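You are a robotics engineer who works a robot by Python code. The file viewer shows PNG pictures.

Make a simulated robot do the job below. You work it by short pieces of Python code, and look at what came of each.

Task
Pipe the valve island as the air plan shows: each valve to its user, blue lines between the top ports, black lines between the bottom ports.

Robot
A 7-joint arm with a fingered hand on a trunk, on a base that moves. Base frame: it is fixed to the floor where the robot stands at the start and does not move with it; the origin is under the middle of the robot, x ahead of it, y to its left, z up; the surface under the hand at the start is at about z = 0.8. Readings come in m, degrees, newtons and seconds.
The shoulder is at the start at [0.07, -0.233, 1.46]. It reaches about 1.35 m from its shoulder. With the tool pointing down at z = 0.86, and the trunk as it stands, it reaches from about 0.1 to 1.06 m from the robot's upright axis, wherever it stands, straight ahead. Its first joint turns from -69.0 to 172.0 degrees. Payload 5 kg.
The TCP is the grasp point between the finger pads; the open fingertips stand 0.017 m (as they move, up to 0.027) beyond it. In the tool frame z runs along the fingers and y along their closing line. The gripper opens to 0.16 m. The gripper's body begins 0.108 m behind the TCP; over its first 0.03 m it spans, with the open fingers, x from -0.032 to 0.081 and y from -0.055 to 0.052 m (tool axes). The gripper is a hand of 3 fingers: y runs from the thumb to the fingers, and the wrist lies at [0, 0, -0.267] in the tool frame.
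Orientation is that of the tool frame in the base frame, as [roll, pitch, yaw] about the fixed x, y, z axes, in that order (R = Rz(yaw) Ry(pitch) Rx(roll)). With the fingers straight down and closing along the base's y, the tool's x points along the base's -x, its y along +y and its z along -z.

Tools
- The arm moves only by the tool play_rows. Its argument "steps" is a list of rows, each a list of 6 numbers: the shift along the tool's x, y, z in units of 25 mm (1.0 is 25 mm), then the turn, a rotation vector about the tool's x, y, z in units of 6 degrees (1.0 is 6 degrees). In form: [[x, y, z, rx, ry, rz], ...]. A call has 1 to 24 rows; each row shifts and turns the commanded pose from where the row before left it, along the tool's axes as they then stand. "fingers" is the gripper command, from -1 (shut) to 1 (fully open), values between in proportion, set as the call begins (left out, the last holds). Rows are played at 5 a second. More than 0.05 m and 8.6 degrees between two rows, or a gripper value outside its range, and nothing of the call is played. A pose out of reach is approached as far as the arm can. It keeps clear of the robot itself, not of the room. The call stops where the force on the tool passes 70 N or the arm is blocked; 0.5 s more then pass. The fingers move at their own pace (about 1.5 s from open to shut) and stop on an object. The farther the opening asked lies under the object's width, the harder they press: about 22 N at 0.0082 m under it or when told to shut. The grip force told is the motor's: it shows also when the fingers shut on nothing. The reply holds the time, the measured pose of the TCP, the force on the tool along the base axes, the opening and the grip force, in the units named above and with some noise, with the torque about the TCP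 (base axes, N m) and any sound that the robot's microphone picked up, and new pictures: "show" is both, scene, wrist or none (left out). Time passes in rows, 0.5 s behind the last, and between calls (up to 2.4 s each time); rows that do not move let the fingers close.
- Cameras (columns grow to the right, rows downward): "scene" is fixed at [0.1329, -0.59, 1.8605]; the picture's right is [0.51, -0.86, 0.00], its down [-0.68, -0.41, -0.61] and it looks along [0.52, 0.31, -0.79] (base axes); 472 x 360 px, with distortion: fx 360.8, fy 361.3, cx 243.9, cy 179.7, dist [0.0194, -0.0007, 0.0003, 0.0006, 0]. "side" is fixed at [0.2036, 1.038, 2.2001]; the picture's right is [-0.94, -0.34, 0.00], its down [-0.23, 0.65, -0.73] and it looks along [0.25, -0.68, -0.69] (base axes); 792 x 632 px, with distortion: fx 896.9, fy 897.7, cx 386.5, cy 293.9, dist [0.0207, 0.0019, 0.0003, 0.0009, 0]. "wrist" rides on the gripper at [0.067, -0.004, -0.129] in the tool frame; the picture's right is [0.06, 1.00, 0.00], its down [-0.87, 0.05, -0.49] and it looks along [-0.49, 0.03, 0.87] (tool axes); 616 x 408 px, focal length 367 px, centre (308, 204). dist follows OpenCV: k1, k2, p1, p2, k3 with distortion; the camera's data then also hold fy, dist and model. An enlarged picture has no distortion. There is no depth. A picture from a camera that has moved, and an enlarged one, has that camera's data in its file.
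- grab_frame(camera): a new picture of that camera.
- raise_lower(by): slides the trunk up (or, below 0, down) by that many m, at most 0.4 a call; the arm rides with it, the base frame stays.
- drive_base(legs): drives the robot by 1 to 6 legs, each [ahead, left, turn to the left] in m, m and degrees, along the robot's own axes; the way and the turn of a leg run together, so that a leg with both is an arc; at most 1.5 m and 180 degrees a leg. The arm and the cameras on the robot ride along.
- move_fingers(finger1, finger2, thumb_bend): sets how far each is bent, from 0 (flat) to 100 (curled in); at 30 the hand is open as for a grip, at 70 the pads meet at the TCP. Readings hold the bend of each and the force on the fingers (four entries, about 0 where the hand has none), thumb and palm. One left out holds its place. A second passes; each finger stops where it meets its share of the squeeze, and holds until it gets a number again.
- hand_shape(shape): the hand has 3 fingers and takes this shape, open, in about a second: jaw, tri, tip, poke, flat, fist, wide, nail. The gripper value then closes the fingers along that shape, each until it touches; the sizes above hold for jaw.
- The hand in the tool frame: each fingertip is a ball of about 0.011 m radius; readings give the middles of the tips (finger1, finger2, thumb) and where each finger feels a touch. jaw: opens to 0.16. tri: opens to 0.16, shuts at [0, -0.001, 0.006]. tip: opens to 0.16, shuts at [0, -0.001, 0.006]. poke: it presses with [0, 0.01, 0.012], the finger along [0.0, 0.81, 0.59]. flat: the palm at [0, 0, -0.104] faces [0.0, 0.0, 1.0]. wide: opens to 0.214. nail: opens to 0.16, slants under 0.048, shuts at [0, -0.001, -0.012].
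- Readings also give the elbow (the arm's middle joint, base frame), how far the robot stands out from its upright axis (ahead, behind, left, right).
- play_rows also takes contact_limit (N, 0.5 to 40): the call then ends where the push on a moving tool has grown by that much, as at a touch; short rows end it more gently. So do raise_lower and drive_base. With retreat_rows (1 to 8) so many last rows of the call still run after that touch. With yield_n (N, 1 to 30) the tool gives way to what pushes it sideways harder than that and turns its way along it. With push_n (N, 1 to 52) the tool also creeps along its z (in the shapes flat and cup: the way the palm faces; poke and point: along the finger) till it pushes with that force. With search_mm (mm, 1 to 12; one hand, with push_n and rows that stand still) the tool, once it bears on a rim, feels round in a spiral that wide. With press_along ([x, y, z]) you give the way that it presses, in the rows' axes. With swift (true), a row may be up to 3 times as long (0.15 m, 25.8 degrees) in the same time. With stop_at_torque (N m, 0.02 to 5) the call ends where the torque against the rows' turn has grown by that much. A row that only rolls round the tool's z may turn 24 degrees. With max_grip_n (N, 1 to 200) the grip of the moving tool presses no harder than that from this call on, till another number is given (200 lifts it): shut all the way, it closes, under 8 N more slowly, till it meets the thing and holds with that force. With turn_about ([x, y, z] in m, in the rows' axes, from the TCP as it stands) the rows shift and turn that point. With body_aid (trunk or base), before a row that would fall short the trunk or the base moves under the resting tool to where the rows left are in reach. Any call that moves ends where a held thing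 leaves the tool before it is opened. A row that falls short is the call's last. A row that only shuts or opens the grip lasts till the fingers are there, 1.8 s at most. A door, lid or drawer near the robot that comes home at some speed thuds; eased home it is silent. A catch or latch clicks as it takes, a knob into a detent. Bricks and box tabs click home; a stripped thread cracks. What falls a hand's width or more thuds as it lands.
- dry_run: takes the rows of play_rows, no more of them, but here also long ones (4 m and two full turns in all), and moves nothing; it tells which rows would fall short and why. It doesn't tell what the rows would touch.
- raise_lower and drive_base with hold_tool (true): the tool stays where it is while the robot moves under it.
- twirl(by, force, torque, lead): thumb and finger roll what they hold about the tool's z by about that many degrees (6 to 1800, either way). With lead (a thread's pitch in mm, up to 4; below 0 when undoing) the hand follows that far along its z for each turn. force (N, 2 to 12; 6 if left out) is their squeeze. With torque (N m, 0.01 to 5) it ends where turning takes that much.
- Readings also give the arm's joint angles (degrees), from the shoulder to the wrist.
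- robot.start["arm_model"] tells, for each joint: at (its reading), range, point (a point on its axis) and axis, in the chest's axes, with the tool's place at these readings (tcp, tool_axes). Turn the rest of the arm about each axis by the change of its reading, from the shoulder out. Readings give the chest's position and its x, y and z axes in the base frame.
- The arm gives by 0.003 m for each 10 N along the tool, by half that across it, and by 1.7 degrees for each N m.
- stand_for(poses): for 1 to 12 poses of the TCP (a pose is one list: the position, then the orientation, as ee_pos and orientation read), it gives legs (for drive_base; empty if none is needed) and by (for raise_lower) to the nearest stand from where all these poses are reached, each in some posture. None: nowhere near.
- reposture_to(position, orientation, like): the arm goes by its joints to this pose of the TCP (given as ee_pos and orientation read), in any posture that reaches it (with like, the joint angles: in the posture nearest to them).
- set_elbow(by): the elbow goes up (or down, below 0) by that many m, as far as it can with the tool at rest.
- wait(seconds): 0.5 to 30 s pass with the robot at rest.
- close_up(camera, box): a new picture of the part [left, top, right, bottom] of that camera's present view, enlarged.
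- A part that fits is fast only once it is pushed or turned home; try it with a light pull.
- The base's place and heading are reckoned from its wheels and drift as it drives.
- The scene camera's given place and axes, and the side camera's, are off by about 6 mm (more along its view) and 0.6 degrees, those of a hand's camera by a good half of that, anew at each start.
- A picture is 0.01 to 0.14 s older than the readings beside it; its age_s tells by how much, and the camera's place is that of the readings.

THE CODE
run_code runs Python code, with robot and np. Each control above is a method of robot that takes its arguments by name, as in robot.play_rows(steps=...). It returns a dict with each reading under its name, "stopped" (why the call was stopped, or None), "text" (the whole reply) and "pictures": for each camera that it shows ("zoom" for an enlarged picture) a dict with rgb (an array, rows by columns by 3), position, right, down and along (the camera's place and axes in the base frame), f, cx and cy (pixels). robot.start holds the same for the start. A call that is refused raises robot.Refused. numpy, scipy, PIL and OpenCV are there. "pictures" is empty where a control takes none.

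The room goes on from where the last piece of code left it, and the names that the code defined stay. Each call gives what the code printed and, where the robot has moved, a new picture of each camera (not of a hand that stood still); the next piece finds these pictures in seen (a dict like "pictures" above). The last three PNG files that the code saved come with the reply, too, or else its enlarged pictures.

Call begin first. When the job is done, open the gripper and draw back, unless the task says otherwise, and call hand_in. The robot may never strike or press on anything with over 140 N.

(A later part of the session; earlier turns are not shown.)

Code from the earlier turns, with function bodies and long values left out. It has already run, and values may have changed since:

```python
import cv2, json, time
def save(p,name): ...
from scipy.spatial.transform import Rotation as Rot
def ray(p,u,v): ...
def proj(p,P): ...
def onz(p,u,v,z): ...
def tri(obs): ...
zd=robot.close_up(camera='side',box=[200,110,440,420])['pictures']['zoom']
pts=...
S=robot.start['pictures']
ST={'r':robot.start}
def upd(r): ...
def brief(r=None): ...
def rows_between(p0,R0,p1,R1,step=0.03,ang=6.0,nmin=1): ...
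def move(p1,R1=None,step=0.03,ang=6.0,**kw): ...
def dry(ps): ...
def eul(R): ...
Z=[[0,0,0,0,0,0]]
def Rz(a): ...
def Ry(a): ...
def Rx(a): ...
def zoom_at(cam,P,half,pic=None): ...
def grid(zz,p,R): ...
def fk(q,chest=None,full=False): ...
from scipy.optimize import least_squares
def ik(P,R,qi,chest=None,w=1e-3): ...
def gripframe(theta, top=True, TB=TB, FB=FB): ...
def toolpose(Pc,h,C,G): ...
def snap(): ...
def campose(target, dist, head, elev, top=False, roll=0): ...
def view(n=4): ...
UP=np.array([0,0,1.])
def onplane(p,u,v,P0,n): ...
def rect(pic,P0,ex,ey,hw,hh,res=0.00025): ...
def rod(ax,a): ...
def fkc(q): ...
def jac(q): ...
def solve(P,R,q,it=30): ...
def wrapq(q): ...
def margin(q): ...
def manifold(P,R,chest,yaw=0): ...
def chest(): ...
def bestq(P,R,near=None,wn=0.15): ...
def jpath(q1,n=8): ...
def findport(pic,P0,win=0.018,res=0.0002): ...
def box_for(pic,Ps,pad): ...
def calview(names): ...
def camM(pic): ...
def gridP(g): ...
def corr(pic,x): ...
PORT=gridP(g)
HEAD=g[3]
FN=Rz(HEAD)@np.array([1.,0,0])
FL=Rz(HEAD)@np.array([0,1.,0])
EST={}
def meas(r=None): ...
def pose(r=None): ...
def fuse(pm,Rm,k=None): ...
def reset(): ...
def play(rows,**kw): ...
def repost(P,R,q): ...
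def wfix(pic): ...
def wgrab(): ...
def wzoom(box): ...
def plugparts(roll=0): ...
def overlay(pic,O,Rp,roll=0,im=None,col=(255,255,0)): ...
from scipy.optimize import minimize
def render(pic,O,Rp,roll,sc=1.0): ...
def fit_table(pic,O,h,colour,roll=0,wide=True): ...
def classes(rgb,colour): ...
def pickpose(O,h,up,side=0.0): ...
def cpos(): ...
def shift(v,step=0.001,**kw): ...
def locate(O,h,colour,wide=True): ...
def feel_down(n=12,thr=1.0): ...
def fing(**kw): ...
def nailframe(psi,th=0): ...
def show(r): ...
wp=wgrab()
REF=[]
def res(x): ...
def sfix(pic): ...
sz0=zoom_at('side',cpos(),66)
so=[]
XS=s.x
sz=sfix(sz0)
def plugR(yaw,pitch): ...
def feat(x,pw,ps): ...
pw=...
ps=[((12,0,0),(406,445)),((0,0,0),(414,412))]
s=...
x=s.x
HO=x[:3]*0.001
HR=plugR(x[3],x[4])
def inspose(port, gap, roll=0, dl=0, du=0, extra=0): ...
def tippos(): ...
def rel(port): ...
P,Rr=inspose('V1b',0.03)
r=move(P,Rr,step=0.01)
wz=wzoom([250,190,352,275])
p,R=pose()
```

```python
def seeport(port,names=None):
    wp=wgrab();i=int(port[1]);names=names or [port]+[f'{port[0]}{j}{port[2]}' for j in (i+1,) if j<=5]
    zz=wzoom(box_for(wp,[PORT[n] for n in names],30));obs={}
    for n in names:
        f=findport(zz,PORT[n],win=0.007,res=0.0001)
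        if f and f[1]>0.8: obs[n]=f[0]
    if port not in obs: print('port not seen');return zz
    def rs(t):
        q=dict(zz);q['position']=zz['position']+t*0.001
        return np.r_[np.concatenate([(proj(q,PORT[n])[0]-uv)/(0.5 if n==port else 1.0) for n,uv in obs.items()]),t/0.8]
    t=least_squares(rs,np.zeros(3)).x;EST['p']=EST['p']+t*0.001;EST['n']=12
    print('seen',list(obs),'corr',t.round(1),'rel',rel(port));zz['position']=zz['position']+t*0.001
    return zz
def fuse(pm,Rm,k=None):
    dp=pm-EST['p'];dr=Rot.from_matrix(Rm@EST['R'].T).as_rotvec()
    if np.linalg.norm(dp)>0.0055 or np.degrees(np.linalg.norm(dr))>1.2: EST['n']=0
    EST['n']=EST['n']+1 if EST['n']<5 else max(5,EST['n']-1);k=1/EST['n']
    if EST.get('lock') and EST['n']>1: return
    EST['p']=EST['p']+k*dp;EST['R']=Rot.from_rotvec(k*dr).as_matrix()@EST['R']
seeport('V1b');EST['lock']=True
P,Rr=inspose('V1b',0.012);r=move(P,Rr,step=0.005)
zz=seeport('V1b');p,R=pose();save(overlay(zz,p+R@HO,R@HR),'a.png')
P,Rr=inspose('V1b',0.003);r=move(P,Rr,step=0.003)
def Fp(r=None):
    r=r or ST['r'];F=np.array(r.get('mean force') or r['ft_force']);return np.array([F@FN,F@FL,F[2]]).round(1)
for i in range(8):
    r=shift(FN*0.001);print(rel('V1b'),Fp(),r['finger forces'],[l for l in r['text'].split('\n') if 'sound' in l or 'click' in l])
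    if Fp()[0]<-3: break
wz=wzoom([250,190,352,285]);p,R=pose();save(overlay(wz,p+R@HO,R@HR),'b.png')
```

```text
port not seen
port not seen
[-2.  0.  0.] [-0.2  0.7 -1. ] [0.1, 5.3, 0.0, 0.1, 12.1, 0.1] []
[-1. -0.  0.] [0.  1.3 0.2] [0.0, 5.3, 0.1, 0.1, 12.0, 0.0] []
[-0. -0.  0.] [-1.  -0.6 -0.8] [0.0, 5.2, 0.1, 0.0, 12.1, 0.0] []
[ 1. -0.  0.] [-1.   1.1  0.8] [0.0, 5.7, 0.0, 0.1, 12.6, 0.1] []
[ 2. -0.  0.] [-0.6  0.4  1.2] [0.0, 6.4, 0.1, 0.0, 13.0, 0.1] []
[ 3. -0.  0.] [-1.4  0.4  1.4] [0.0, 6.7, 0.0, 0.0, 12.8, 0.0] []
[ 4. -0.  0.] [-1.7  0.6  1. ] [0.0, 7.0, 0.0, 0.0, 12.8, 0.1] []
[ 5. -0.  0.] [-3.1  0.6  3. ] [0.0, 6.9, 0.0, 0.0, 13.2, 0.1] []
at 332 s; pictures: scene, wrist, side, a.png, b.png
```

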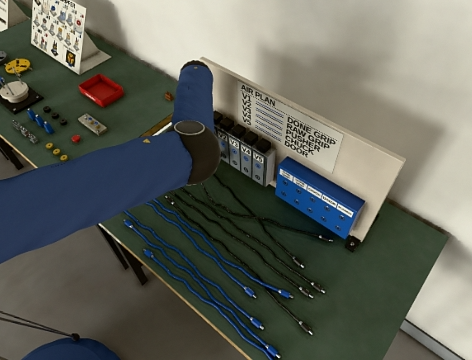

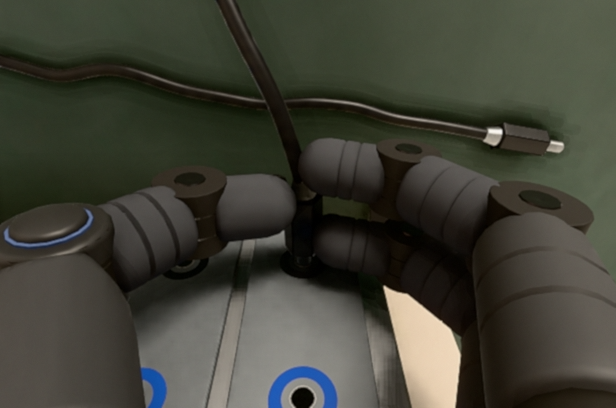

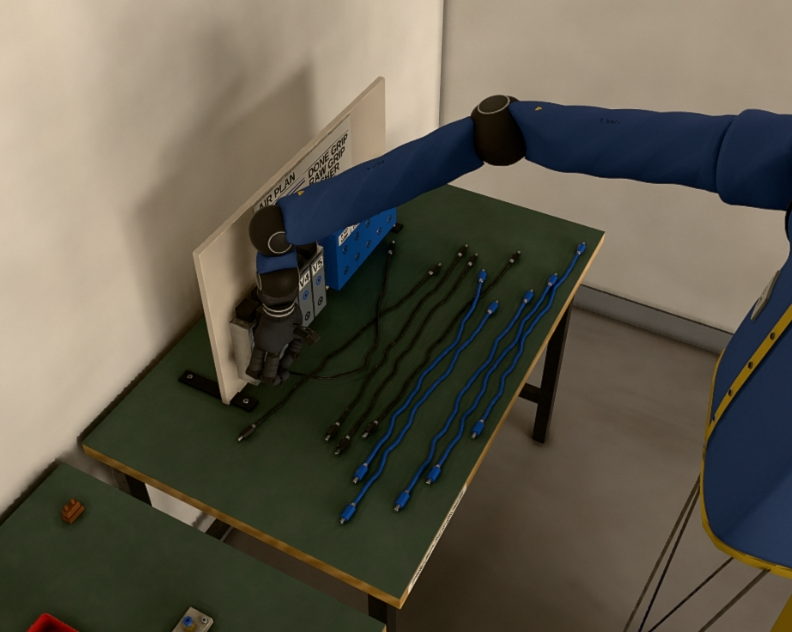

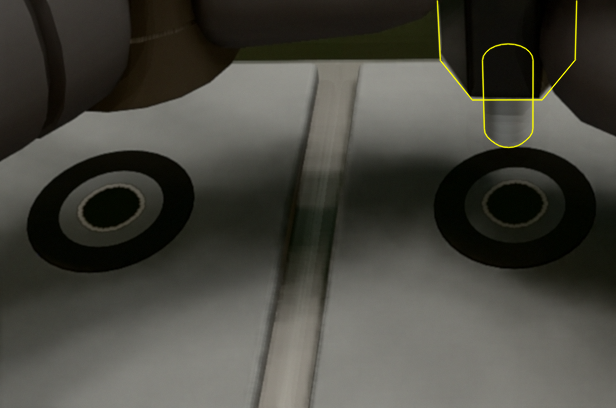

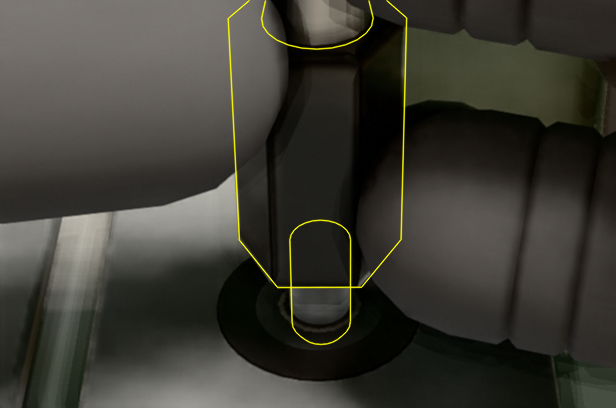

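```python
def sounds(r): return [l for l in r['text'].split('\n') if any(w in l.lower() for w in('sound','click','heard','thud','micro'))]
r=shift([0,0,0.0006]);print(rel('V1b'),Fp())
for i in range(10):
    r=shift(FN*0.001);print(rel('V1b'),Fp(),r['ft_torque'],r['finger forces'],sounds(r))
    if Fp()[0]<-12 or sounds(r): break
print(r['text'])
wz=wzoom([250,190,352,285]);p,R=pose();save(overlay(wz,p+R@HO,R@HR),'a.png');save(zoom_at('side',PORT['V1b']+UP*0.04,66),'b.png')
```

```text
[ 5.  -0.   0.6] [-2.4 -0.8  0.4]
[ 6.  -0.   0.6] [-2.   0.5  0.3] [-0.01, -0.06, 0.05] [0.0, 6.8, 0.0, 0.0, 13.5, 0.1] []
[ 7.  -0.   0.6] [-3.5  1.   0.9] [0.01, -0.04, 0.1] [0.1, 7.5, 0.0, 0.0, 13.1, 0.0] []
[ 8.  -0.   0.6] [-4.1  1.1  0.3] [0.01, -0.03, 0.05] [0.0, 7.2, 0.0, 0.0, 13.1, 0.1] []
[ 9.  -0.   0.6] [-7.   1.1  0.2] [0.0, -0.04, -0.02] [0.0, 7.1, 0.0, 0.0, 13.2, 0.1] []
[10.  -0.   0.6] [-8.9  0.7  0. ] [-0.02, -0.08, -0.01] [0.0, 7.2, 0.1, 0.0, 12.9, 0.0] []
[11.  -0.   0.6] [-9.1  0.2  1.1] [-0.03, -0.09, 0.01] [0.0, 5.9, 0.0, 0.0, 12.8, 0.0] []
[12.  -0.   0.6] [-10.8   0.5   1.5] [0.01, -0.13, 0.02] [0.0, 6.9, 0.0, 0.1, 12.8, 0.1] []
[13.  -0.   0.6] [-11.9   0.2   0.5] [-0.02, -0.13, 0.0] [0.0, 6.2, 0.1, 0.0, 13.0, 0.0] []
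[14.  -0.   0.6] [-9.7 -0.2  0.7] [-0.02, -0.12, 0.03] [0.0, 7.2, 0.1, 0.1, 13.2, 0.0] ['heard: snap']
t: 336.9
ee_pos: [0.8271, -0.0119, 0.869]
orientation: [179.6, 4.7, 167.9]
ft_force: [-9.6, 1.2, 0.7]
ft_torque: [-0.02, -0.12, 0.03]
finger_gap: 0.0024
grasp_force: 12.0
shape: nail
bend: [75.0, 73.0, 59.0]
finger forces: [0.0, 7.2, 0.1, 0.1, 13.2, 0.0]
fingertips: [[0.0155, 0.0067, -0.0102], [-0.0148, 0.0135, -0.0125], [-0.0001, -0.0159, -0.0145]]
touch: [-, [-0.019, 0.008, -0.0057], [-0.0003, -0.0078, -0.0078]]
joint angles: [74.8, 21.8, -95.1, 60.4, -70.2, -10.7, 49.8]
elbow: [0.4682, -0.2547, 1.3567]
joints allow a turn about the tool's z of: [130.0, -250.0]
trunk travel left (down, up): [-0.89, 0.05]
robot x, y, heading: [-0.1194, 0.1555, 0.0]
stands out: [0.994, 0.28, 0.28, 0.5]
chest position: [-0.1112, 0.1493, 1.5004]
chest axes: [[1.0, 0.0024, -0.0048], [-0.0024, 1.0, 0.0029], [0.0048, -0.0029, 1.0]]
heard: snap
at 337 s; pictures: scene, wrist, side, a.png, b.png
```

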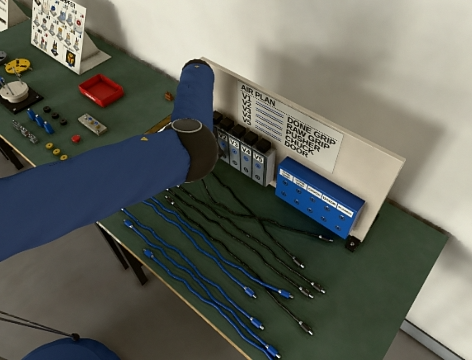

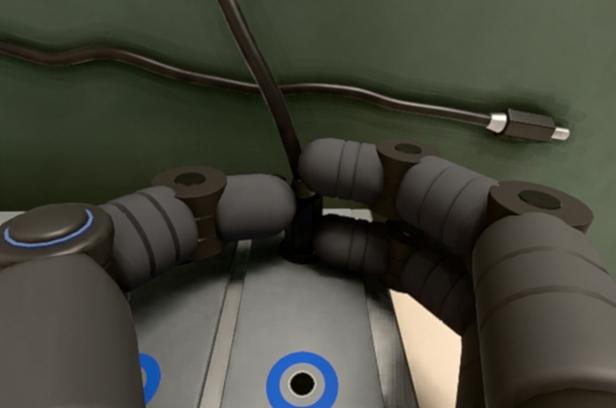

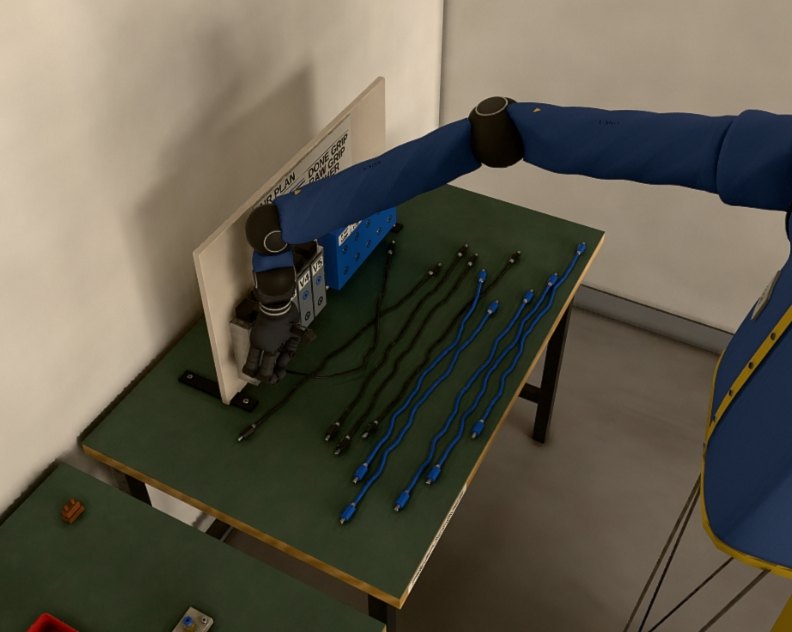

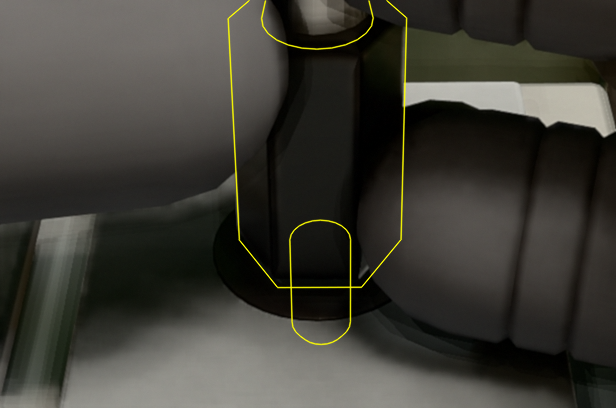

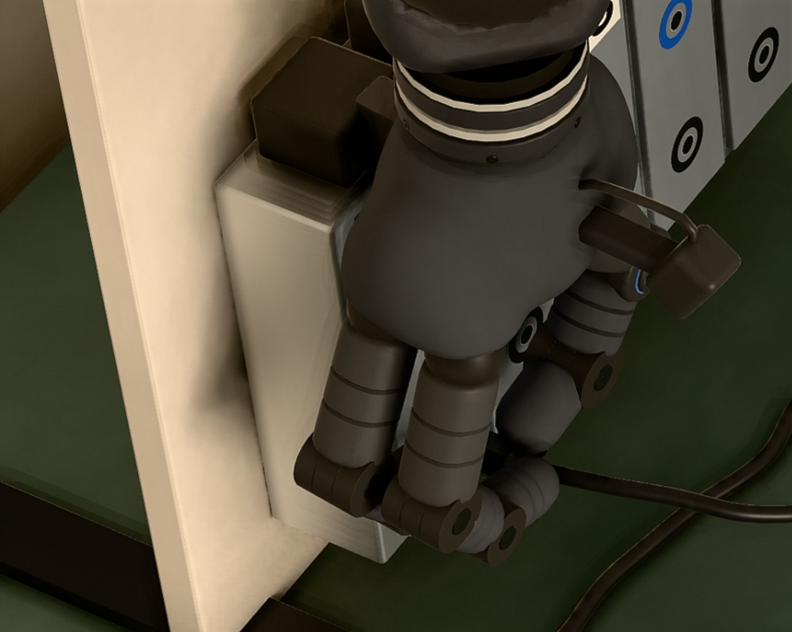

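```python
for i in range(6):
    r=shift(-FN*0.001);print(rel('V1b'),Fp(),r['finger forces'],sounds(r))
    if Fp()[0]>3.0: break
r=shift(FN*0.0012);print(rel('V1b'),Fp())
r=play(Z*5,fingers=-0.66);show(r);print(Fp(),sounds(r))
r=shift(-FN*0.004);r=shift(UP*0.035-FN*0.02,step=0.008);print(Fp(),sounds(r))
EST['lock']=False
wp=wgrab();zz=wzoom(box_for(wp,[PORT['V1b']-FN*0.012],60));save(overlay(zz,PORT['V1b'],Rz(HEAD)),'a.png')
r=shift(UP*0.06-FN*0.08)
sz=sfix(zoom_at('side',PORT['V1b'],66));save(cv2.resize(overlay(sz,PORT['V1b'],Rz(HEAD))[200:430,280:580],None,fx=2.5,fy=2.5),'b.png')
```

```text
[13.  -0.   0.6] [-5.9 -1.   1. ] [0.0, 6.7, 0.1, 0.0, 13.5, 0.0] []
[12.  -0.   0.6] [-3.3  1.2  0.8] [0.0, 7.1, 0.0, 0.1, 13.0, 0.0] []
[11.  -0.   0.6] [0.9 0.1 1.4] [0.0, 6.8, 0.0, 0.0, 13.2, 0.1] []
[10.  -0.   0.6] [3.8 0.8 0. ] [0.1, 7.0, 0.0, 0.0, 12.3, 0.1] []
[11.2 -0.   0.6] [-0.5 -0.5  1.2]
[[0.0151, 0.0242, -0.0117], [-0.0152, 0.0238, -0.0117], [0.0003, -0.0256, -0.0133]] [0.0, 0.7, 0.0, 0.0, 0.1, 0.0] 0.0 [None, [-0.0251, 0.0234, -0.0113], None] None
[-0.7  0.3 -0.1] []
[ 0.5 -0.6  0. ] []
at 366 s; pictures: scene, wrist, side, a.png, b.png
```

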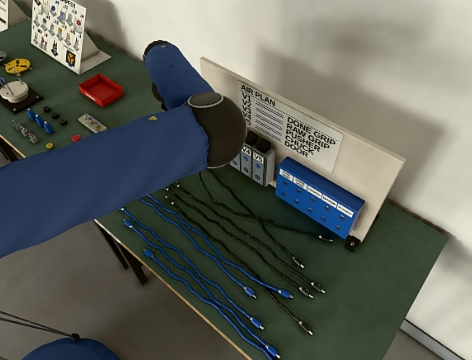

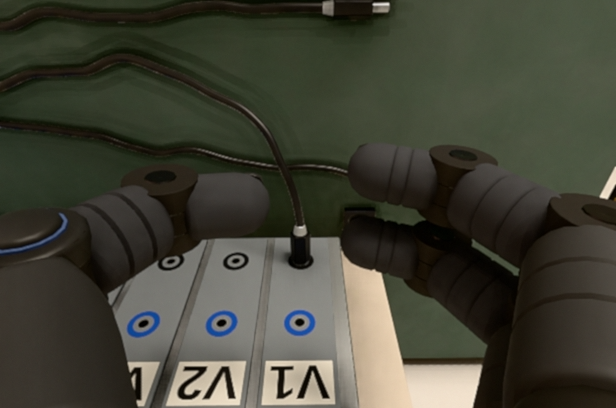

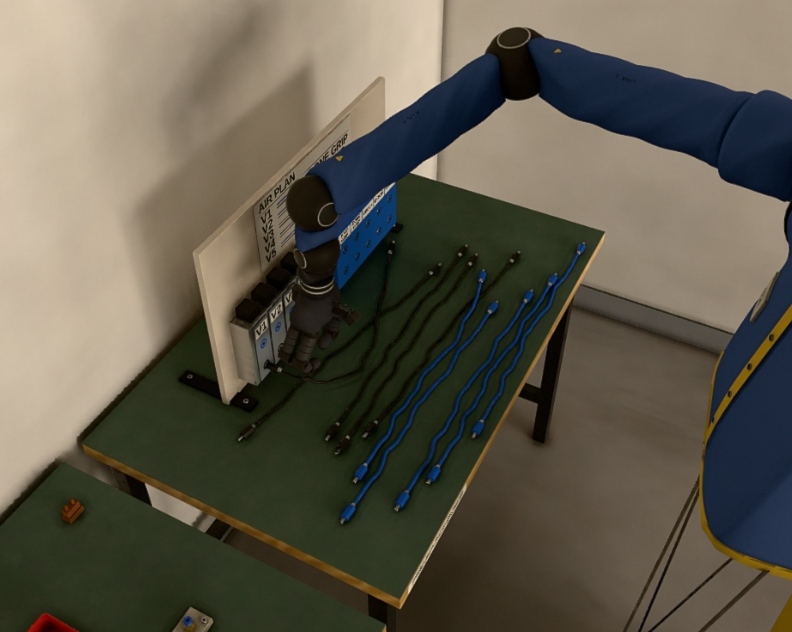

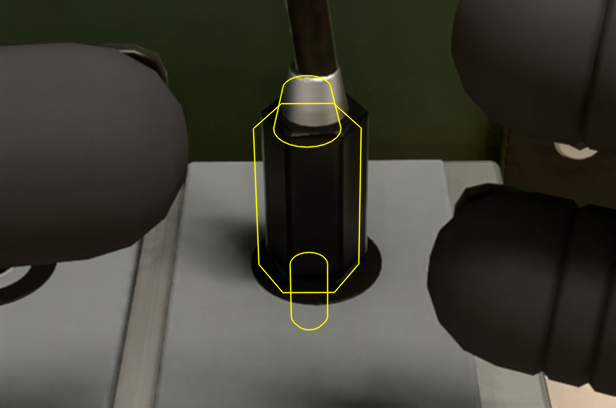

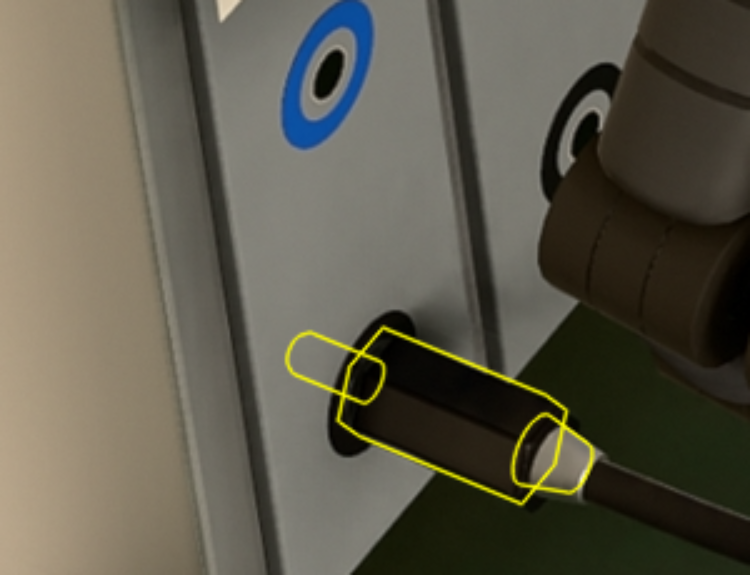

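```python
def topview(name='m.png',x0=0.28,x1=0.95,y0=-0.85,y1=0.33,res=0.001,marks=()):
    xs=np.arange(x1,x0,-res);ys=np.arange(y1,y0,-res);Y,X=np.meshgrid(ys,xs)
    W=np.stack([X.ravel(),Y.ravel(),np.full(X.size,0.805)],1)
    uv=proj(sfix(S['side']),W[::97]);lo=np.maximum(uv.min(0),0);hi=np.minimum(uv.max(0),[792,632])
    out=np.zeros(X.shape+(3,),np.uint8)
    n=2 if (hi-lo).max()>250 else 1
    for i in range(n):
        for j in range(n):
            a=lo+(hi-lo)*np.array([i,j])/n-2;b=lo+(hi-lo)*np.array([i+1,j+1])/n+2
            bx=box_for(dict(S['side'],position=np.zeros(3),right=np.array([1,0,0]),down=np.array([0,1,0]),along=np.array([0,0,1]),f=1,fy=1,cx=0,cy=0,dist=np.zeros(5)),[[*a,1],[*b,1]],0)
            pc=sfix(robot.close_up(camera='side',box=bx)['pictures']['zoom']);q=proj(pc,W).astype(np.float32)-0.5
            H_,W_=pc['rgb'].shape[:2];ok=((q[:,0]>1)&(q[:,0]<W_-2)&(q[:,1]>1)&(q[:,1]<H_-2)).reshape(X.shape)
            im=cv2.remap(pc['rgb'],q[:,0].reshape(X.shape),q[:,1].reshape(X.shape),cv2.INTER_LINEAR);out[ok]=im[ok]
    out=(255*(out/255.)**0.7).astype(np.uint8)
    for x in np.arange(np.ceil(x0*10),x1*10)/10:
        for y in np.arange(np.ceil(y0*10),y1*10)/10:
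            cv2.drawMarker(out,(int(round((y1-y)/res)),int(round((x1-x)/res))),(255,255,0),cv2.MARKER_CROSS,7,1)
        cv2.putText(out,f'{x:.1f}',(2,int((x1-x)/res)+4),0,0.45,(255,255,0),1)
    for y in np.arange(np.ceil(y0*10),y1*10)/10: cv2.putText(out,f'{y:.1f}',(int((y1-y)/res)-14,12),0,0.45,(255,255,0),1)
    for m in marks: cv2.circle(out,(int((y1-m[1])/res),int((x1-m[0])/res)),4,(255,0,0),1)
    save(out,name)
r=upd(robot.hand_shape(shape='tip'))
P,Rr=toolpose([0.6,-0.55,1.05],-90,*nailframe(0));print(dry([(P,Rr)]))
r=move(pose()[0]+np.array([-0.08,0,0.06]));r=move(P,Rr,fingers=-0.7);brief()
topview()
```

```text
every row is in reach
fingertips at the last pose, as now bent (base frame): [[0.69, -0.527, 1.033], [0.689, -0.557, 1.032], [0.513, -0.542, 1.034]]
t 372.4 p [0.6034, -0.5448, 1.0416] o [179.9, 0.3, 90.3] F [-0.5, -0.8, 0.5] gap 0.024 g 0.0 q [90.0, 69.0, -104.1, 82.5, -76.0, 1.1, 103.7] stop None
at 372 s; pictures: scene, wrist, side, m.png
```

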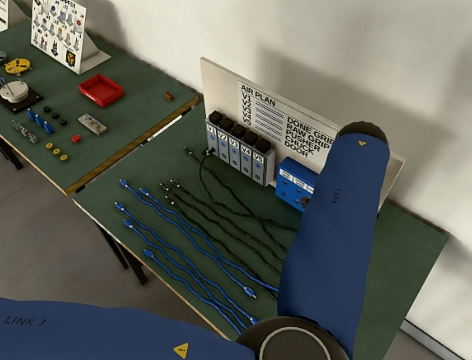

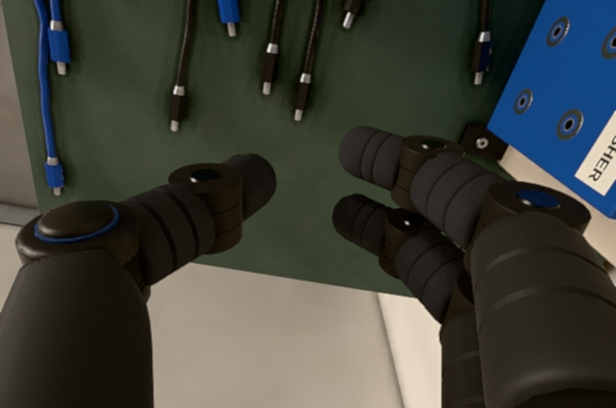

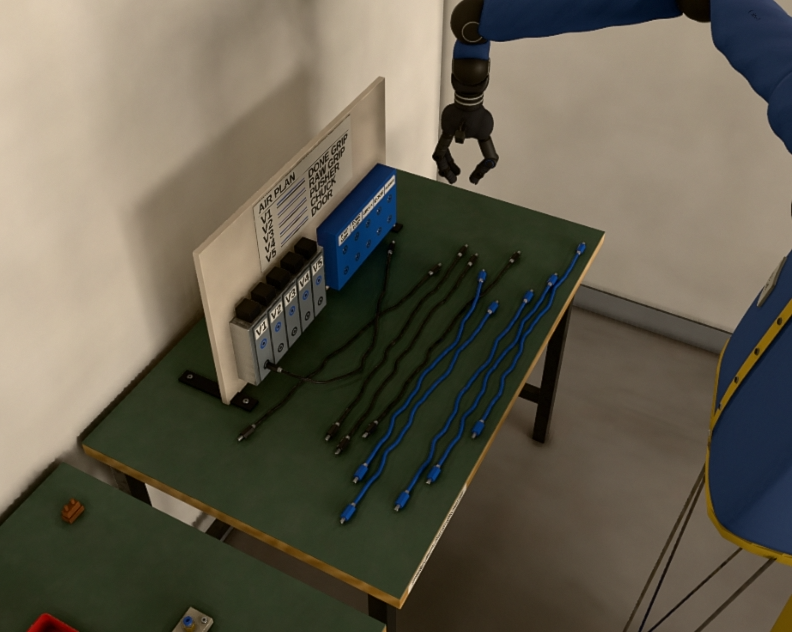

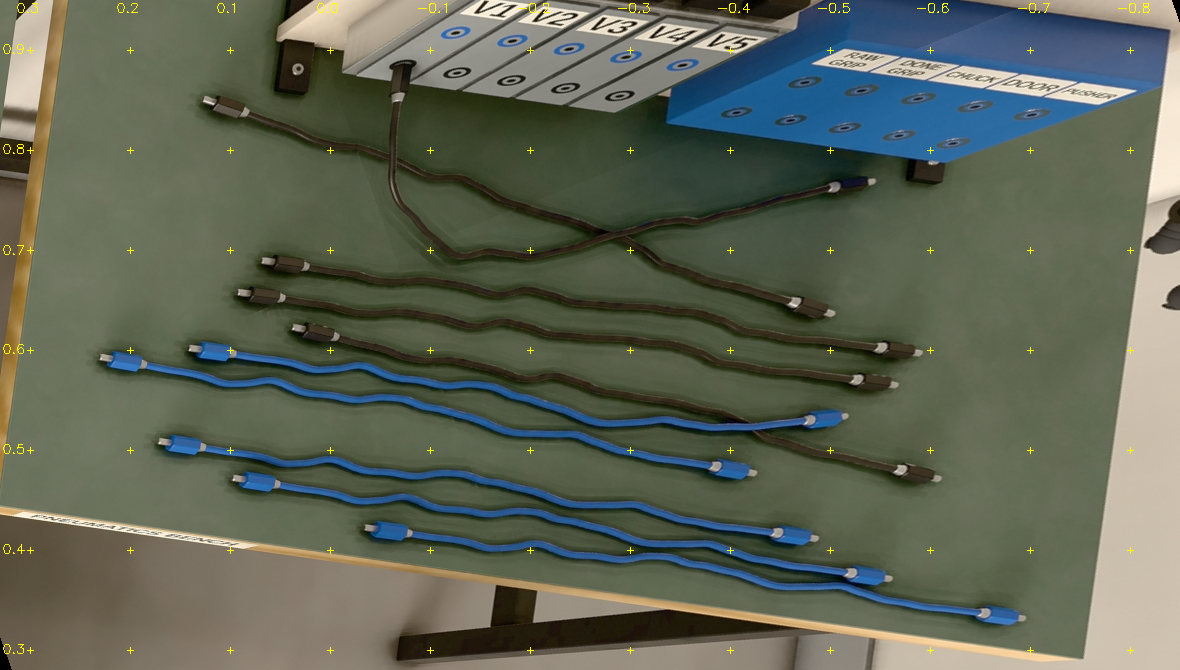

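```python
from scipy.ndimage import map_coordinates
CN,GN=nailframe(0)
CT=np.array([-0.0075,-0.001,0.0058])
def gpose(O,h,up,Cx,sp=0.0162,side=0.0): return toolpose(np.array([O[0],O[1],0.807])+Rz(h)@np.array([-sp,side,up]),h,Cx,GN)
def locate(O,h,colour,wide=True):
    wp=wgrab();O=np.array([O[0],O[1],0.807]);zz=wzoom(box_for(wp,[O-Rz(h)[:,0]*0.01],62));O1,h1,sc=fit_table(zz,O,h,colour,wide=wide)
    print('plug',O1,round(h1,1),np.round(sc,2));return O1,h1,overlay(zz,O1,Rz(h1)),sc
def shape(s,f):
    if ST['r']['shape']!=s: upd(robot.hand_shape(shape=s));play(Z*9,fingers=f)
    else: play(Z*3,fingers=f)
def nudge(O,h,colour,dv,dh=0,gap=-0.70,first=0.05):
    # straddles the plug with the narrow tips and slides it sideways
    P,R=gpose(O,h,first,CT);r=move(P,R)
    shape('tip',gap)
    O,h,im,sc=locate(O,h,colour)
    if min(sc)<0.5: print('bad fit');return O,h,im
    P,R=gpose(O,h,0.02,CT);r=move(P,R,step=0.015)
    P,R=gpose(O,h,0.008,CT);r=move(P,R,step=0.004,contact_limit=4)
    dv=np.array([dv[0],dv[1],0.])
    P,R=gpose(O+dv*(1+0.004/np.linalg.norm(dv)),h+dh,0.008,CT);r=move(P,R,step=0.005,ang=3);print('F',r['ft_force'],r['finger forces'])
    P,R=gpose(O+dv,h+dh,0.008,CT);r=move(P,R,step=0.005)
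    r=shift(UP*0.05,step=0.015)
    O,h,im2,sc=locate(O+dv,h+dh,colour)
    return O,h,np.hstack([im,im2])
O,h,im=nudge([0.637,-0.492],-106,'k',[0.04,-0.008],dh=8);save(im,'a.png')
```

```text
plug [ 0.6375 -0.4869  0.807 ] -107.3 [0.77 0.73]
F [-0.9, 0.1, 0.0] [0.0, 0.0, 0.0, 0.0, 0.0, 0.0]
plug [ 0.6765 -0.4982  0.807 ] -94.7 [0.74 0.67]
at 381 s; pictures: scene, wrist, side, a.png
```

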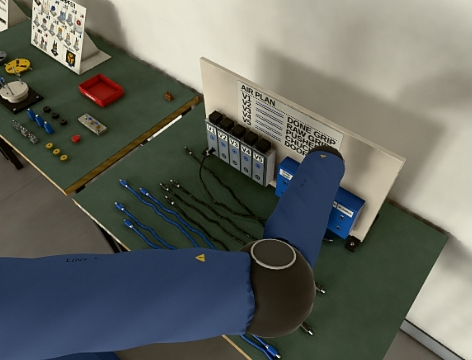

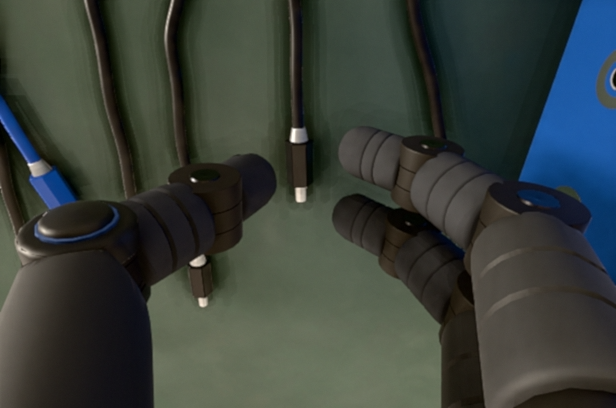

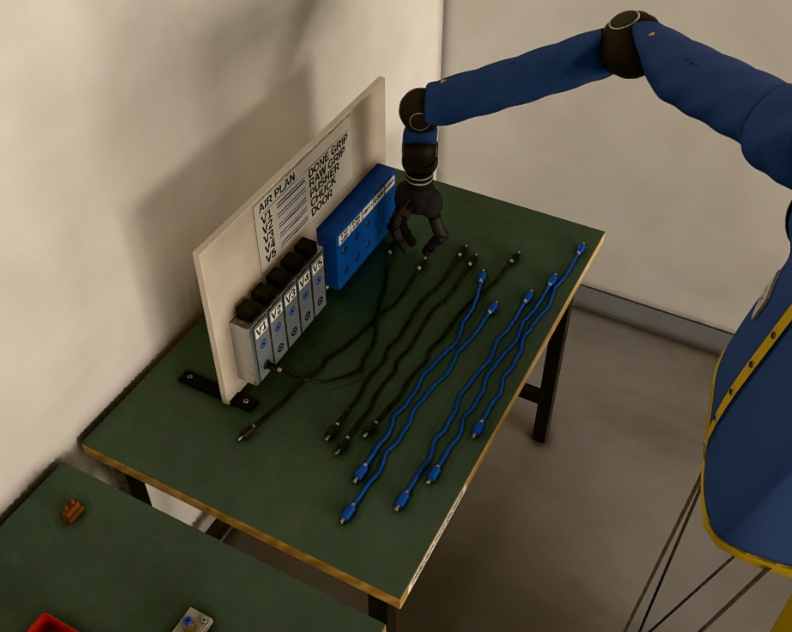

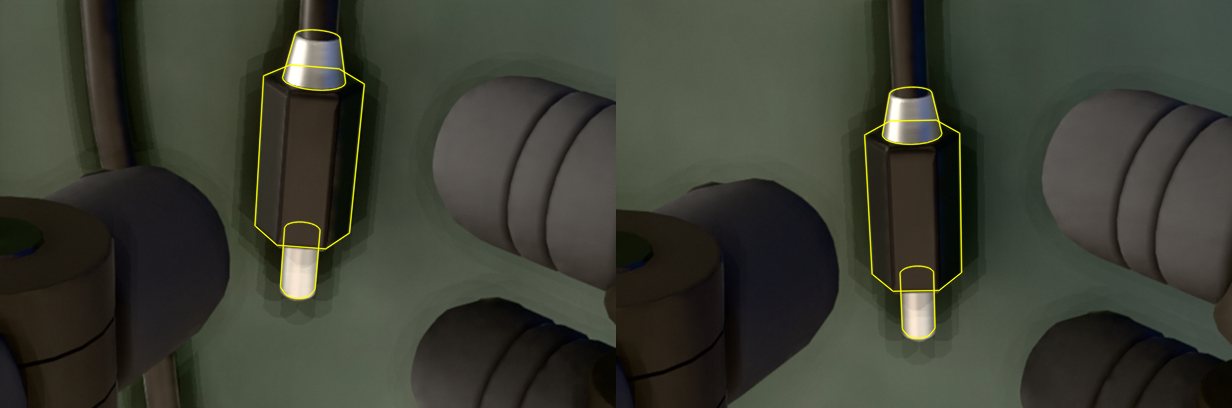

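```python
def facedist(P): return float((PORT['U1b']-P)@FN)
def shape(s,f):
    if ST['r']['shape']!=s:
        p,R=pose();need=0.108*abs(R[:,1]@FN)+0.04*abs(R[:,0]@FN)+0.025-facedist(p)
        if need>0: move(p-FN*need,R)
        upd(robot.hand_shape(shape=s));play(Z*9,fingers=f)
        if need>0: move(p,R)
    else: play(Z*3,fingers=f)
def edge_model():
    E=[]
    def seg(a,b,n,w=1):
        a=np.array(a,float);b=np.array(b,float)
        for t in (np.arange(n)+0.5)/n: E.append(np.r_[a+(b-a)*t,(b-a)/np.linalg.norm(b-a),w])
    c=[(7.9,0),(3.95,6.85),(-3.95,6.85),(-7.9,0)]
    for l,u in c: seg((-24,l,u),(-2,l,u),16,1 if u==0 else 0.6)
    for a in (-0.3,-25.7):
        for i in range(3): seg((a,*c[i]),(a,*c[i+1]),10,1.5 if (a>-1 and i==1) else 0.7)
    return np.array(E)
EH=edge_model()
def edge_round():
    E=[]
    for sg in (1,-1):
        for a in np.linspace(4,10.5,10): E.append([a,3*sg,0,1,0,0,1.5])
    for t in np.radians(np.linspace(25,155,16)): E.append([11.4,2.85*np.cos(t),2.85*np.sin(t),0,-np.sin(t),np.cos(t),1.5])
    for t in np.radians(np.linspace(40,140,10)):
        E.append([-26,4.9*np.cos(t),4.9*np.sin(t),0,-np.sin(t),np.cos(t),0.7]);E.append([-33,3.3*np.cos(t),3.3*np.sin(t),0,-np.sin(t),np.cos(t),0.7])
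    return np.array(E)
ER=edge_round()
XH0=np.array([-25.6,0.9,-3.0,3.6,4.7,1.0])
def inhand(x0=None,wide=True):
    global HO,HR,XH
    x0=XH0 if x0 is None else x0
    wz=wzoom([240,172,368,284]);p,R=pose();H,W=wz['rgb'].shape[:2]
    fm=np.zeros((H,W),np.uint8)
    for k,t in enumerate(ST['r']['fingertips']):
        for d in np.linspace(0,0.03,7):
            X=p+R@(np.array(t)+np.array([0,d*(-1 if k==2 else 1),-0.1*d]));uv=proj(wz,X)[0]
            cv2.circle(fm,(int(uv[0]),int(uv[1])),int(0.0125*wz['f']/((X-wz['position'])@wz['along'])),1,-1)
    L=np.log(wz['rgb'].astype(np.float32)+25)
    def grads(s):
        b=cv2.GaussianBlur(L,(0,0),s);gx=cv2.Sobel(b,cv2.CV_32F,1,0)*s/8;gy=cv2.Sobel(b,cv2.CV_32F,0,1)*s/8
        return [(gx*gx).mean(2),(gx*gy).mean(2),(gy*gy).mean(2)]
    def pts_(x):
        O=p+R@(x[:3]*0.001);Rp=R@plugR(x[3],x[4]);Rh=Rp@Rx(x[5])
        X=np.vstack([EH[:,:3]@Rh.T,ER[:,:3]@Rp.T])*0.001+O;D=np.vstack([EH[:,3:6]@Rh.T,ER[:,3:6]@Rp.T])*0.0005
        uv=proj(wz,X);t=proj(wz,X+D)-uv;t/=np.linalg.norm(t,axis=1)[:,None]
        return uv-0.5,np.stack([-t[:,1],t[:,0]],1)
    wt=np.r_[EH[:,6],ER[:,6]]
    def cost(x,Gs,w):
        uv,n=pts_(x);v=[map_coordinates(g,[uv[:,1],uv[:,0]],order=1) for g in Gs]
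        m=np.sqrt(np.maximum(v[0]*n[:,0]**2+2*v[1]*n[:,0]*n[:,1]+v[2]*n[:,1]**2,0))
        zT=x[2]+x[0]*np.tan(np.radians(x[4]))
        return -(w*m/(m+0.06)).sum()+0.5*((zT+5.0)/1.2)**2+0.5*((x[4]-4.7)/4)**2+0.5*(x[5]/10)**2
    x=x0.copy();rng=np.random.default_rng(0)
    for s,sd,n in (((7,1.0,8),(3,0.4,6),(1.5,0.2,4)) if wide else ((3,0.4,4),(1.5,0.2,3))):
        Gs=grads(s);uv,_=pts_(x);w=wt*(1-map_coordinates(fm.astype(np.float32),[uv[:,1],uv[:,0]],order=0));best=None
        for k in range(n):
            xi=x+(rng.normal(size=6)*np.array([1.5,1,0.7,2,2,4])*sd if k else 0)
            o=minimize(cost,xi,args=(Gs,w),method='Nelder-Mead',options=dict(initial_simplex=xi+np.vstack([np.zeros(6),np.diag([1,1,1,2,2,4])*sd]),xatol=0.03,fatol=0.01))
            if best is None or o.fun<best.fun: best=o
        x=best.x
    XH=x;HO=x[:3]*0.001;HR=plugR(x[3],x[4]);print('inhand',x.round(1),'score',round(-best.fun/w.sum(),2),'tip',((HO+HR[:,0]*0.012)*1000).round(1))
    im=(255*(wz['rgb']/255.)**0.7).astype(np.uint8)
    for (u,v),ww in zip(pts_(x)[0],w):
        if ww>0: cv2.circle(im,(int(round(u)),int(round(v))),1,(255,255,0),-1)
    return im
def pick(O,h,colour,lift=0.035,sp=0.0162):
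    EST['lock']=False
    P,R=gpose(O,h,0.055,CN,sp);r=move(P,R)
    shape('nail',-0.68)
    O,h,im,sc=locate(O,h,colour)
    P,R=gpose(O,h,0.024,CN,sp);r=move(P,R,step=0.015)
    O,h,im,sc=locate(O,h,colour,False)
    if min(sc)<0.45: print('bad fit');return im
    P,R=gpose(O,h,0.009,CN,sp);r=move(P,R,step=0.005)
    feel_down(thr=1.0)
    if cpos_(CN)[2]>0.8135: print('too high');return im
    r=play(Z*10,fingers=-1,max_grip_n=6,push_n=3);show(r)
    r=shift(UP*0.016,step=0.004);show(r)
    if r['stopped']: return im
    r=play(Z*6,fingers=-1,max_grip_n=12)
    r=shift(UP*(lift-0.016),step=0.008);show(r)
    return np.hstack([im,inhand()])
def cpos_(Cx):
    p,R=pose();return p+R@Cx
C,G=CN,GN
im=pick(O,h,'k');save(im,'a.png')
```

```text
plug [ 0.6765 -0.4984  0.807 ] -94.8 [0.69 0.7 ]
plug [ 0.6763 -0.498   0.807 ] -94.8 [0.8  0.71]
down 8 [ 0.6782 -0.4831  0.8091] [2.2, 1.9, 0.0, 0.1, 1.0, 0.0] [0.0, -1.6, 5.3] [[0.0156, 0.0197, -0.0016], [-0.0151, 0.0189, -0.002], [0.0003, -0.0247, -0.0017]]
[[0.0145, 0.0068, -0.0122], [-0.0151, 0.0148, -0.0121], [-0.0004, -0.0192, -0.0127]] [1.2, 2.4, 0.0, 0.0, 7.0, 0.1] 4.4 [[0.0146, 0.0071, -0.0014], [-0.0164, 0.0072, -0.0087], [0.0011, -0.0109, -0.0068]] None
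[[0.015, 0.0073, -0.0097], [-0.0144, 0.0137, -0.0118], [0.0008, -0.0173, -0.0132]] [0.0, 2.3, 0.0, 0.0, 5.9, 0.0] 6.1 [None, [-0.0191, 0.0064, -0.0039], [0.0008, -0.0081, -0.008]] None
[[0.0144, 0.0073, -0.0106], [-0.0154, 0.0134, -0.0118], [0.0001, -0.0157, -0.014]] [0.0, 4.9, 0.0, 0.0, 10.9, 0.0] 12.4 [None, [-0.0191, 0.0056, -0.0046], [-0.0003, -0.0086, -0.006]] None
inhand [-23.8  -0.1  -2.9   2.5   3.8  -2.4] score 0.68 tip [-35.7   0.4  -2.1]
at 400 s; pictures: scene, wrist, side, a.png
```

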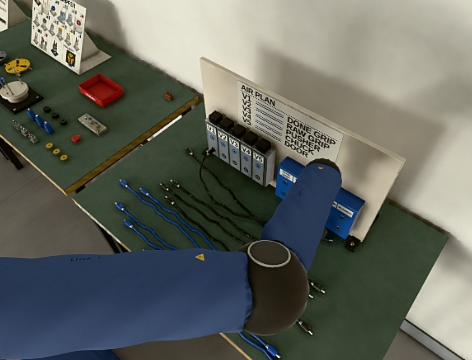

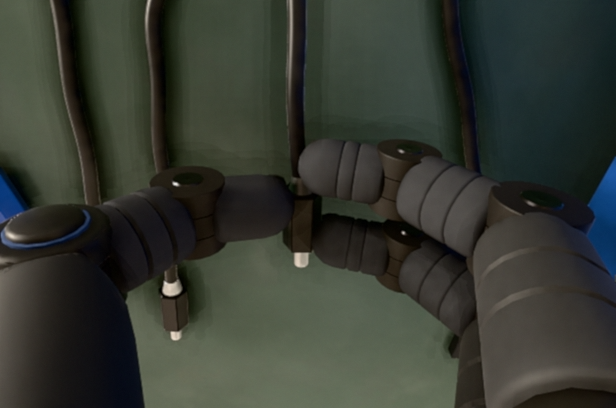

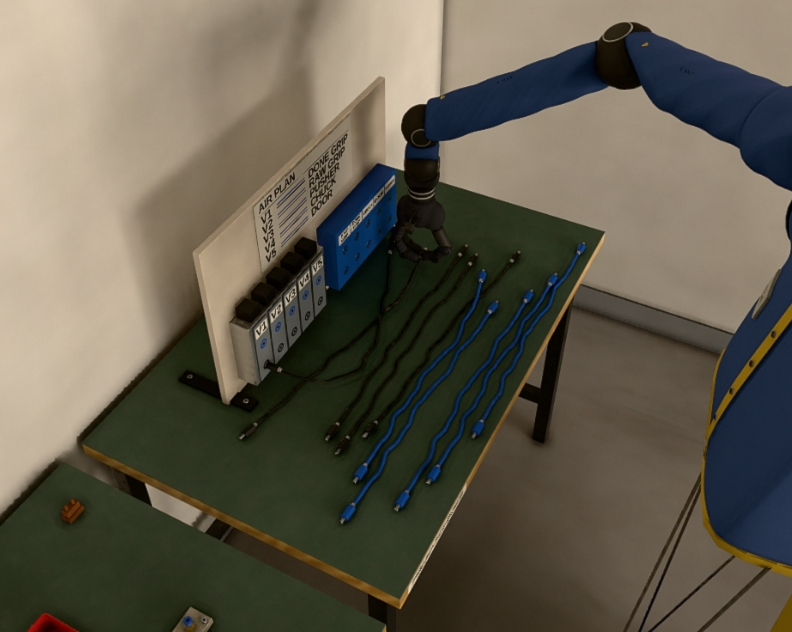

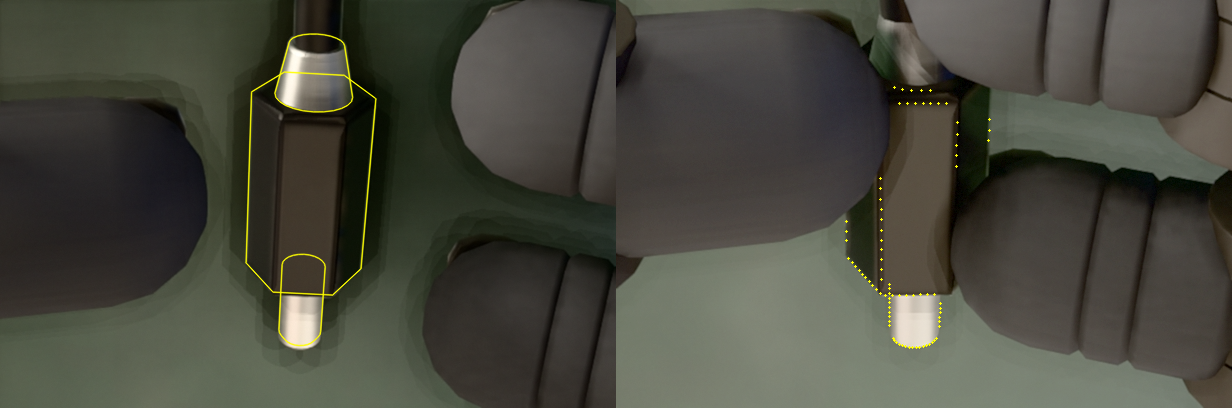

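```python
def hpose(Pc,h,up=0,roll=0):
    R=Rz(h)@Ry(-up)@Rx(roll)@GN.T;return np.array(Pc,float)-R@CN,R
path=[hpose([0.63,-0.72,0.85],-95),hpose([0.60,-0.70,1.10],-60,15),hpose([0.62,-0.55,1.35],-15,45),hpose([0.62,-0.45,1.52],HEAD,65),hpose([0.70,0.17,1.52],HEAD,65),hpose([0.70,-0.1,1.2],HEAD,40),hpose([0.68,-0.32,0.95],HEAD,5)]
print(dry(path))
r=move(*path[0],step=0.012);show(r);print(r['ft_force'])
topview()
```

```text
every row is in reach
fingertips at the last pose, as now bent (base frame): [[0.658, -0.309, 0.947], [0.688, -0.307, 0.951], [0.669, -0.334, 0.951]]
[[0.0144, 0.0073, -0.0106], [-0.0154, 0.0134, -0.0118], [0.0001, -0.0157, -0.014]] [0.1, 5.0, 0.1, 0.0, 10.9, 0.0] 12.5 [None, [-0.0195, 0.0061, -0.0044], [0.0002, -0.0084, -0.0066]] None
[-0.5, 0.3, -0.5]
at 405 s; pictures: scene, wrist, side, m.png
```

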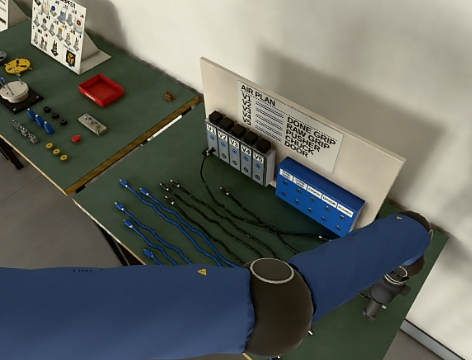

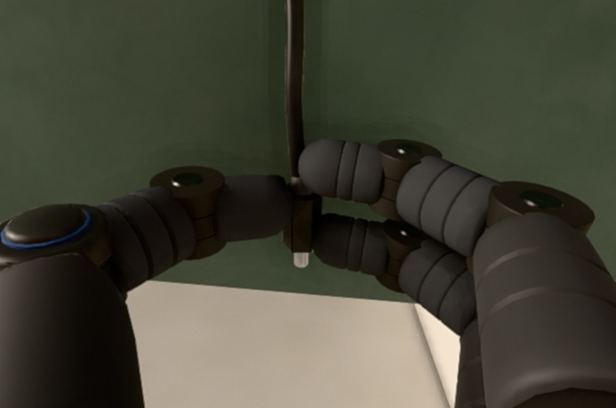

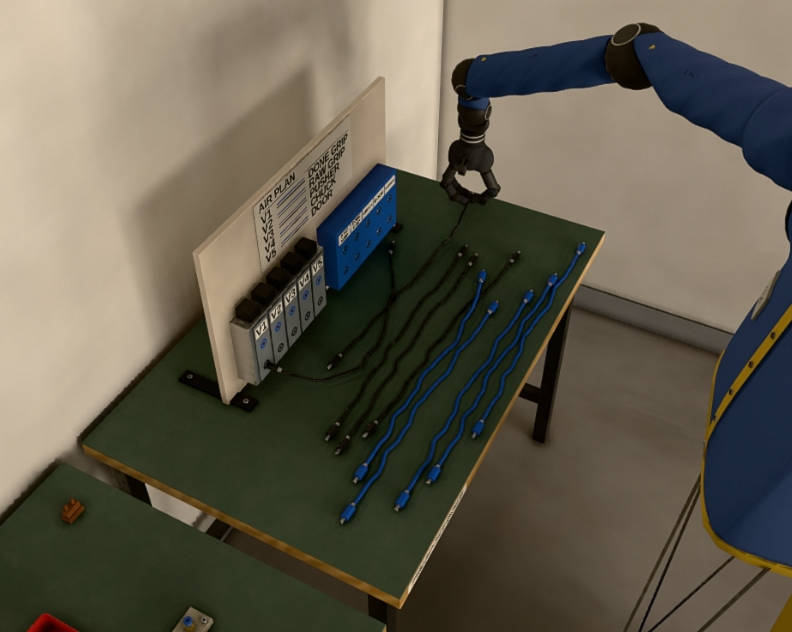

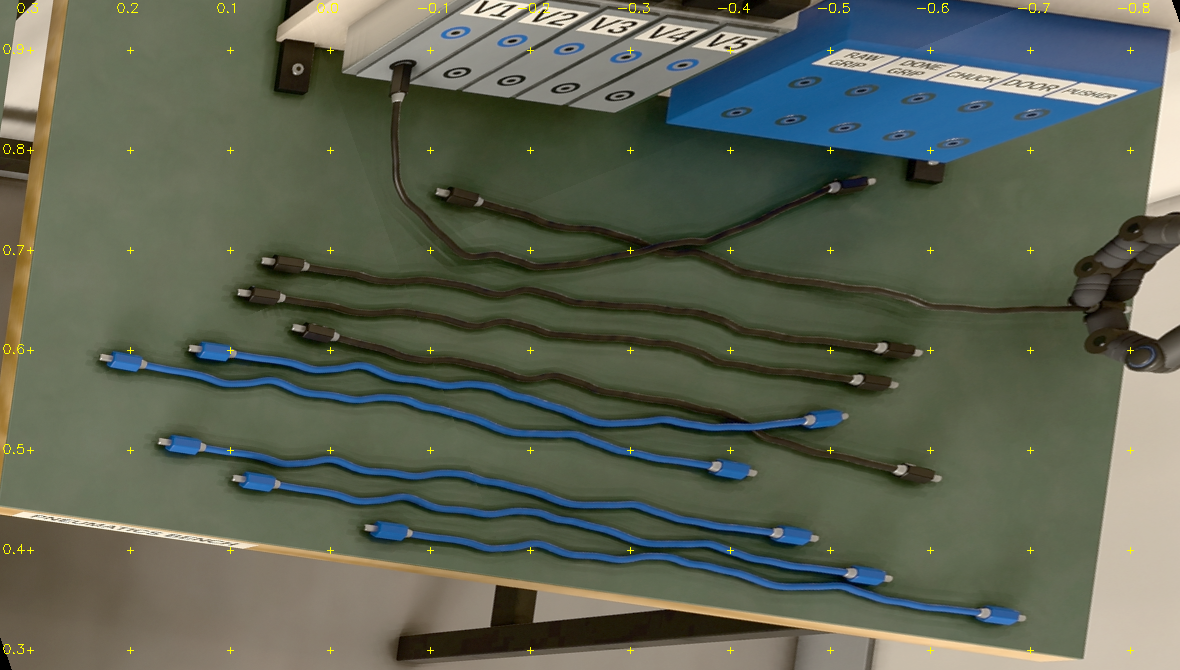

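```python
r=move(*path[1],step=0.015,ang=4,contact_limit=5);show(r);print(r['ft_force'])
a=robot.close_up(camera='side',box=[250,130,550,370])['pictures']['zoom']['rgb']
if not r['stopped']:
    r=move(*hpose([0.58,-0.68,1.32],-25,40),step=0.015,ang=4,contact_limit=5);show(r);print(r['ft_force']);brief()
b=robot.close_up(camera='side',box=[250,130,550,370])['pictures']['zoom']['rgb']
save(np.hstack([a,b]),'a.png')
```

```text
[[0.0144, 0.0073, -0.0106], [-0.0154, 0.0134, -0.0118], [0.0001, -0.0157, -0.014]] [0.0, 5.1, 0.0, 0.0, 11.3, 0.0] 11.9 [None, [-0.0183, 0.0055, -0.0051], [-0.0007, -0.0074, -0.006]] None
[0.3, -0.2, -0.2]
[[0.0144, 0.0073, -0.0106], [-0.0154, 0.0134, -0.0118], [0.0001, -0.0157, -0.014]] [0.0, 5.4, 0.0, 0.1, 11.5, 0.1] 12.2 [None, [-0.0187, 0.0045, -0.0048], [0.0001, -0.0074, -0.0078]] None
[0.3, 0.8, -0.6]
t 425.7 p [0.5819, -0.6794, 1.3071] o [-179.9, 40.0, 155.1] F [0.3, 0.8, -0.6] gap 0.0022 g 12.2 q [106.7, 93.6, -94.5, 104.0, -67.9, -20.7, 29.3] stop None
at 426 s; pictures: scene, wrist, side, a.png
```

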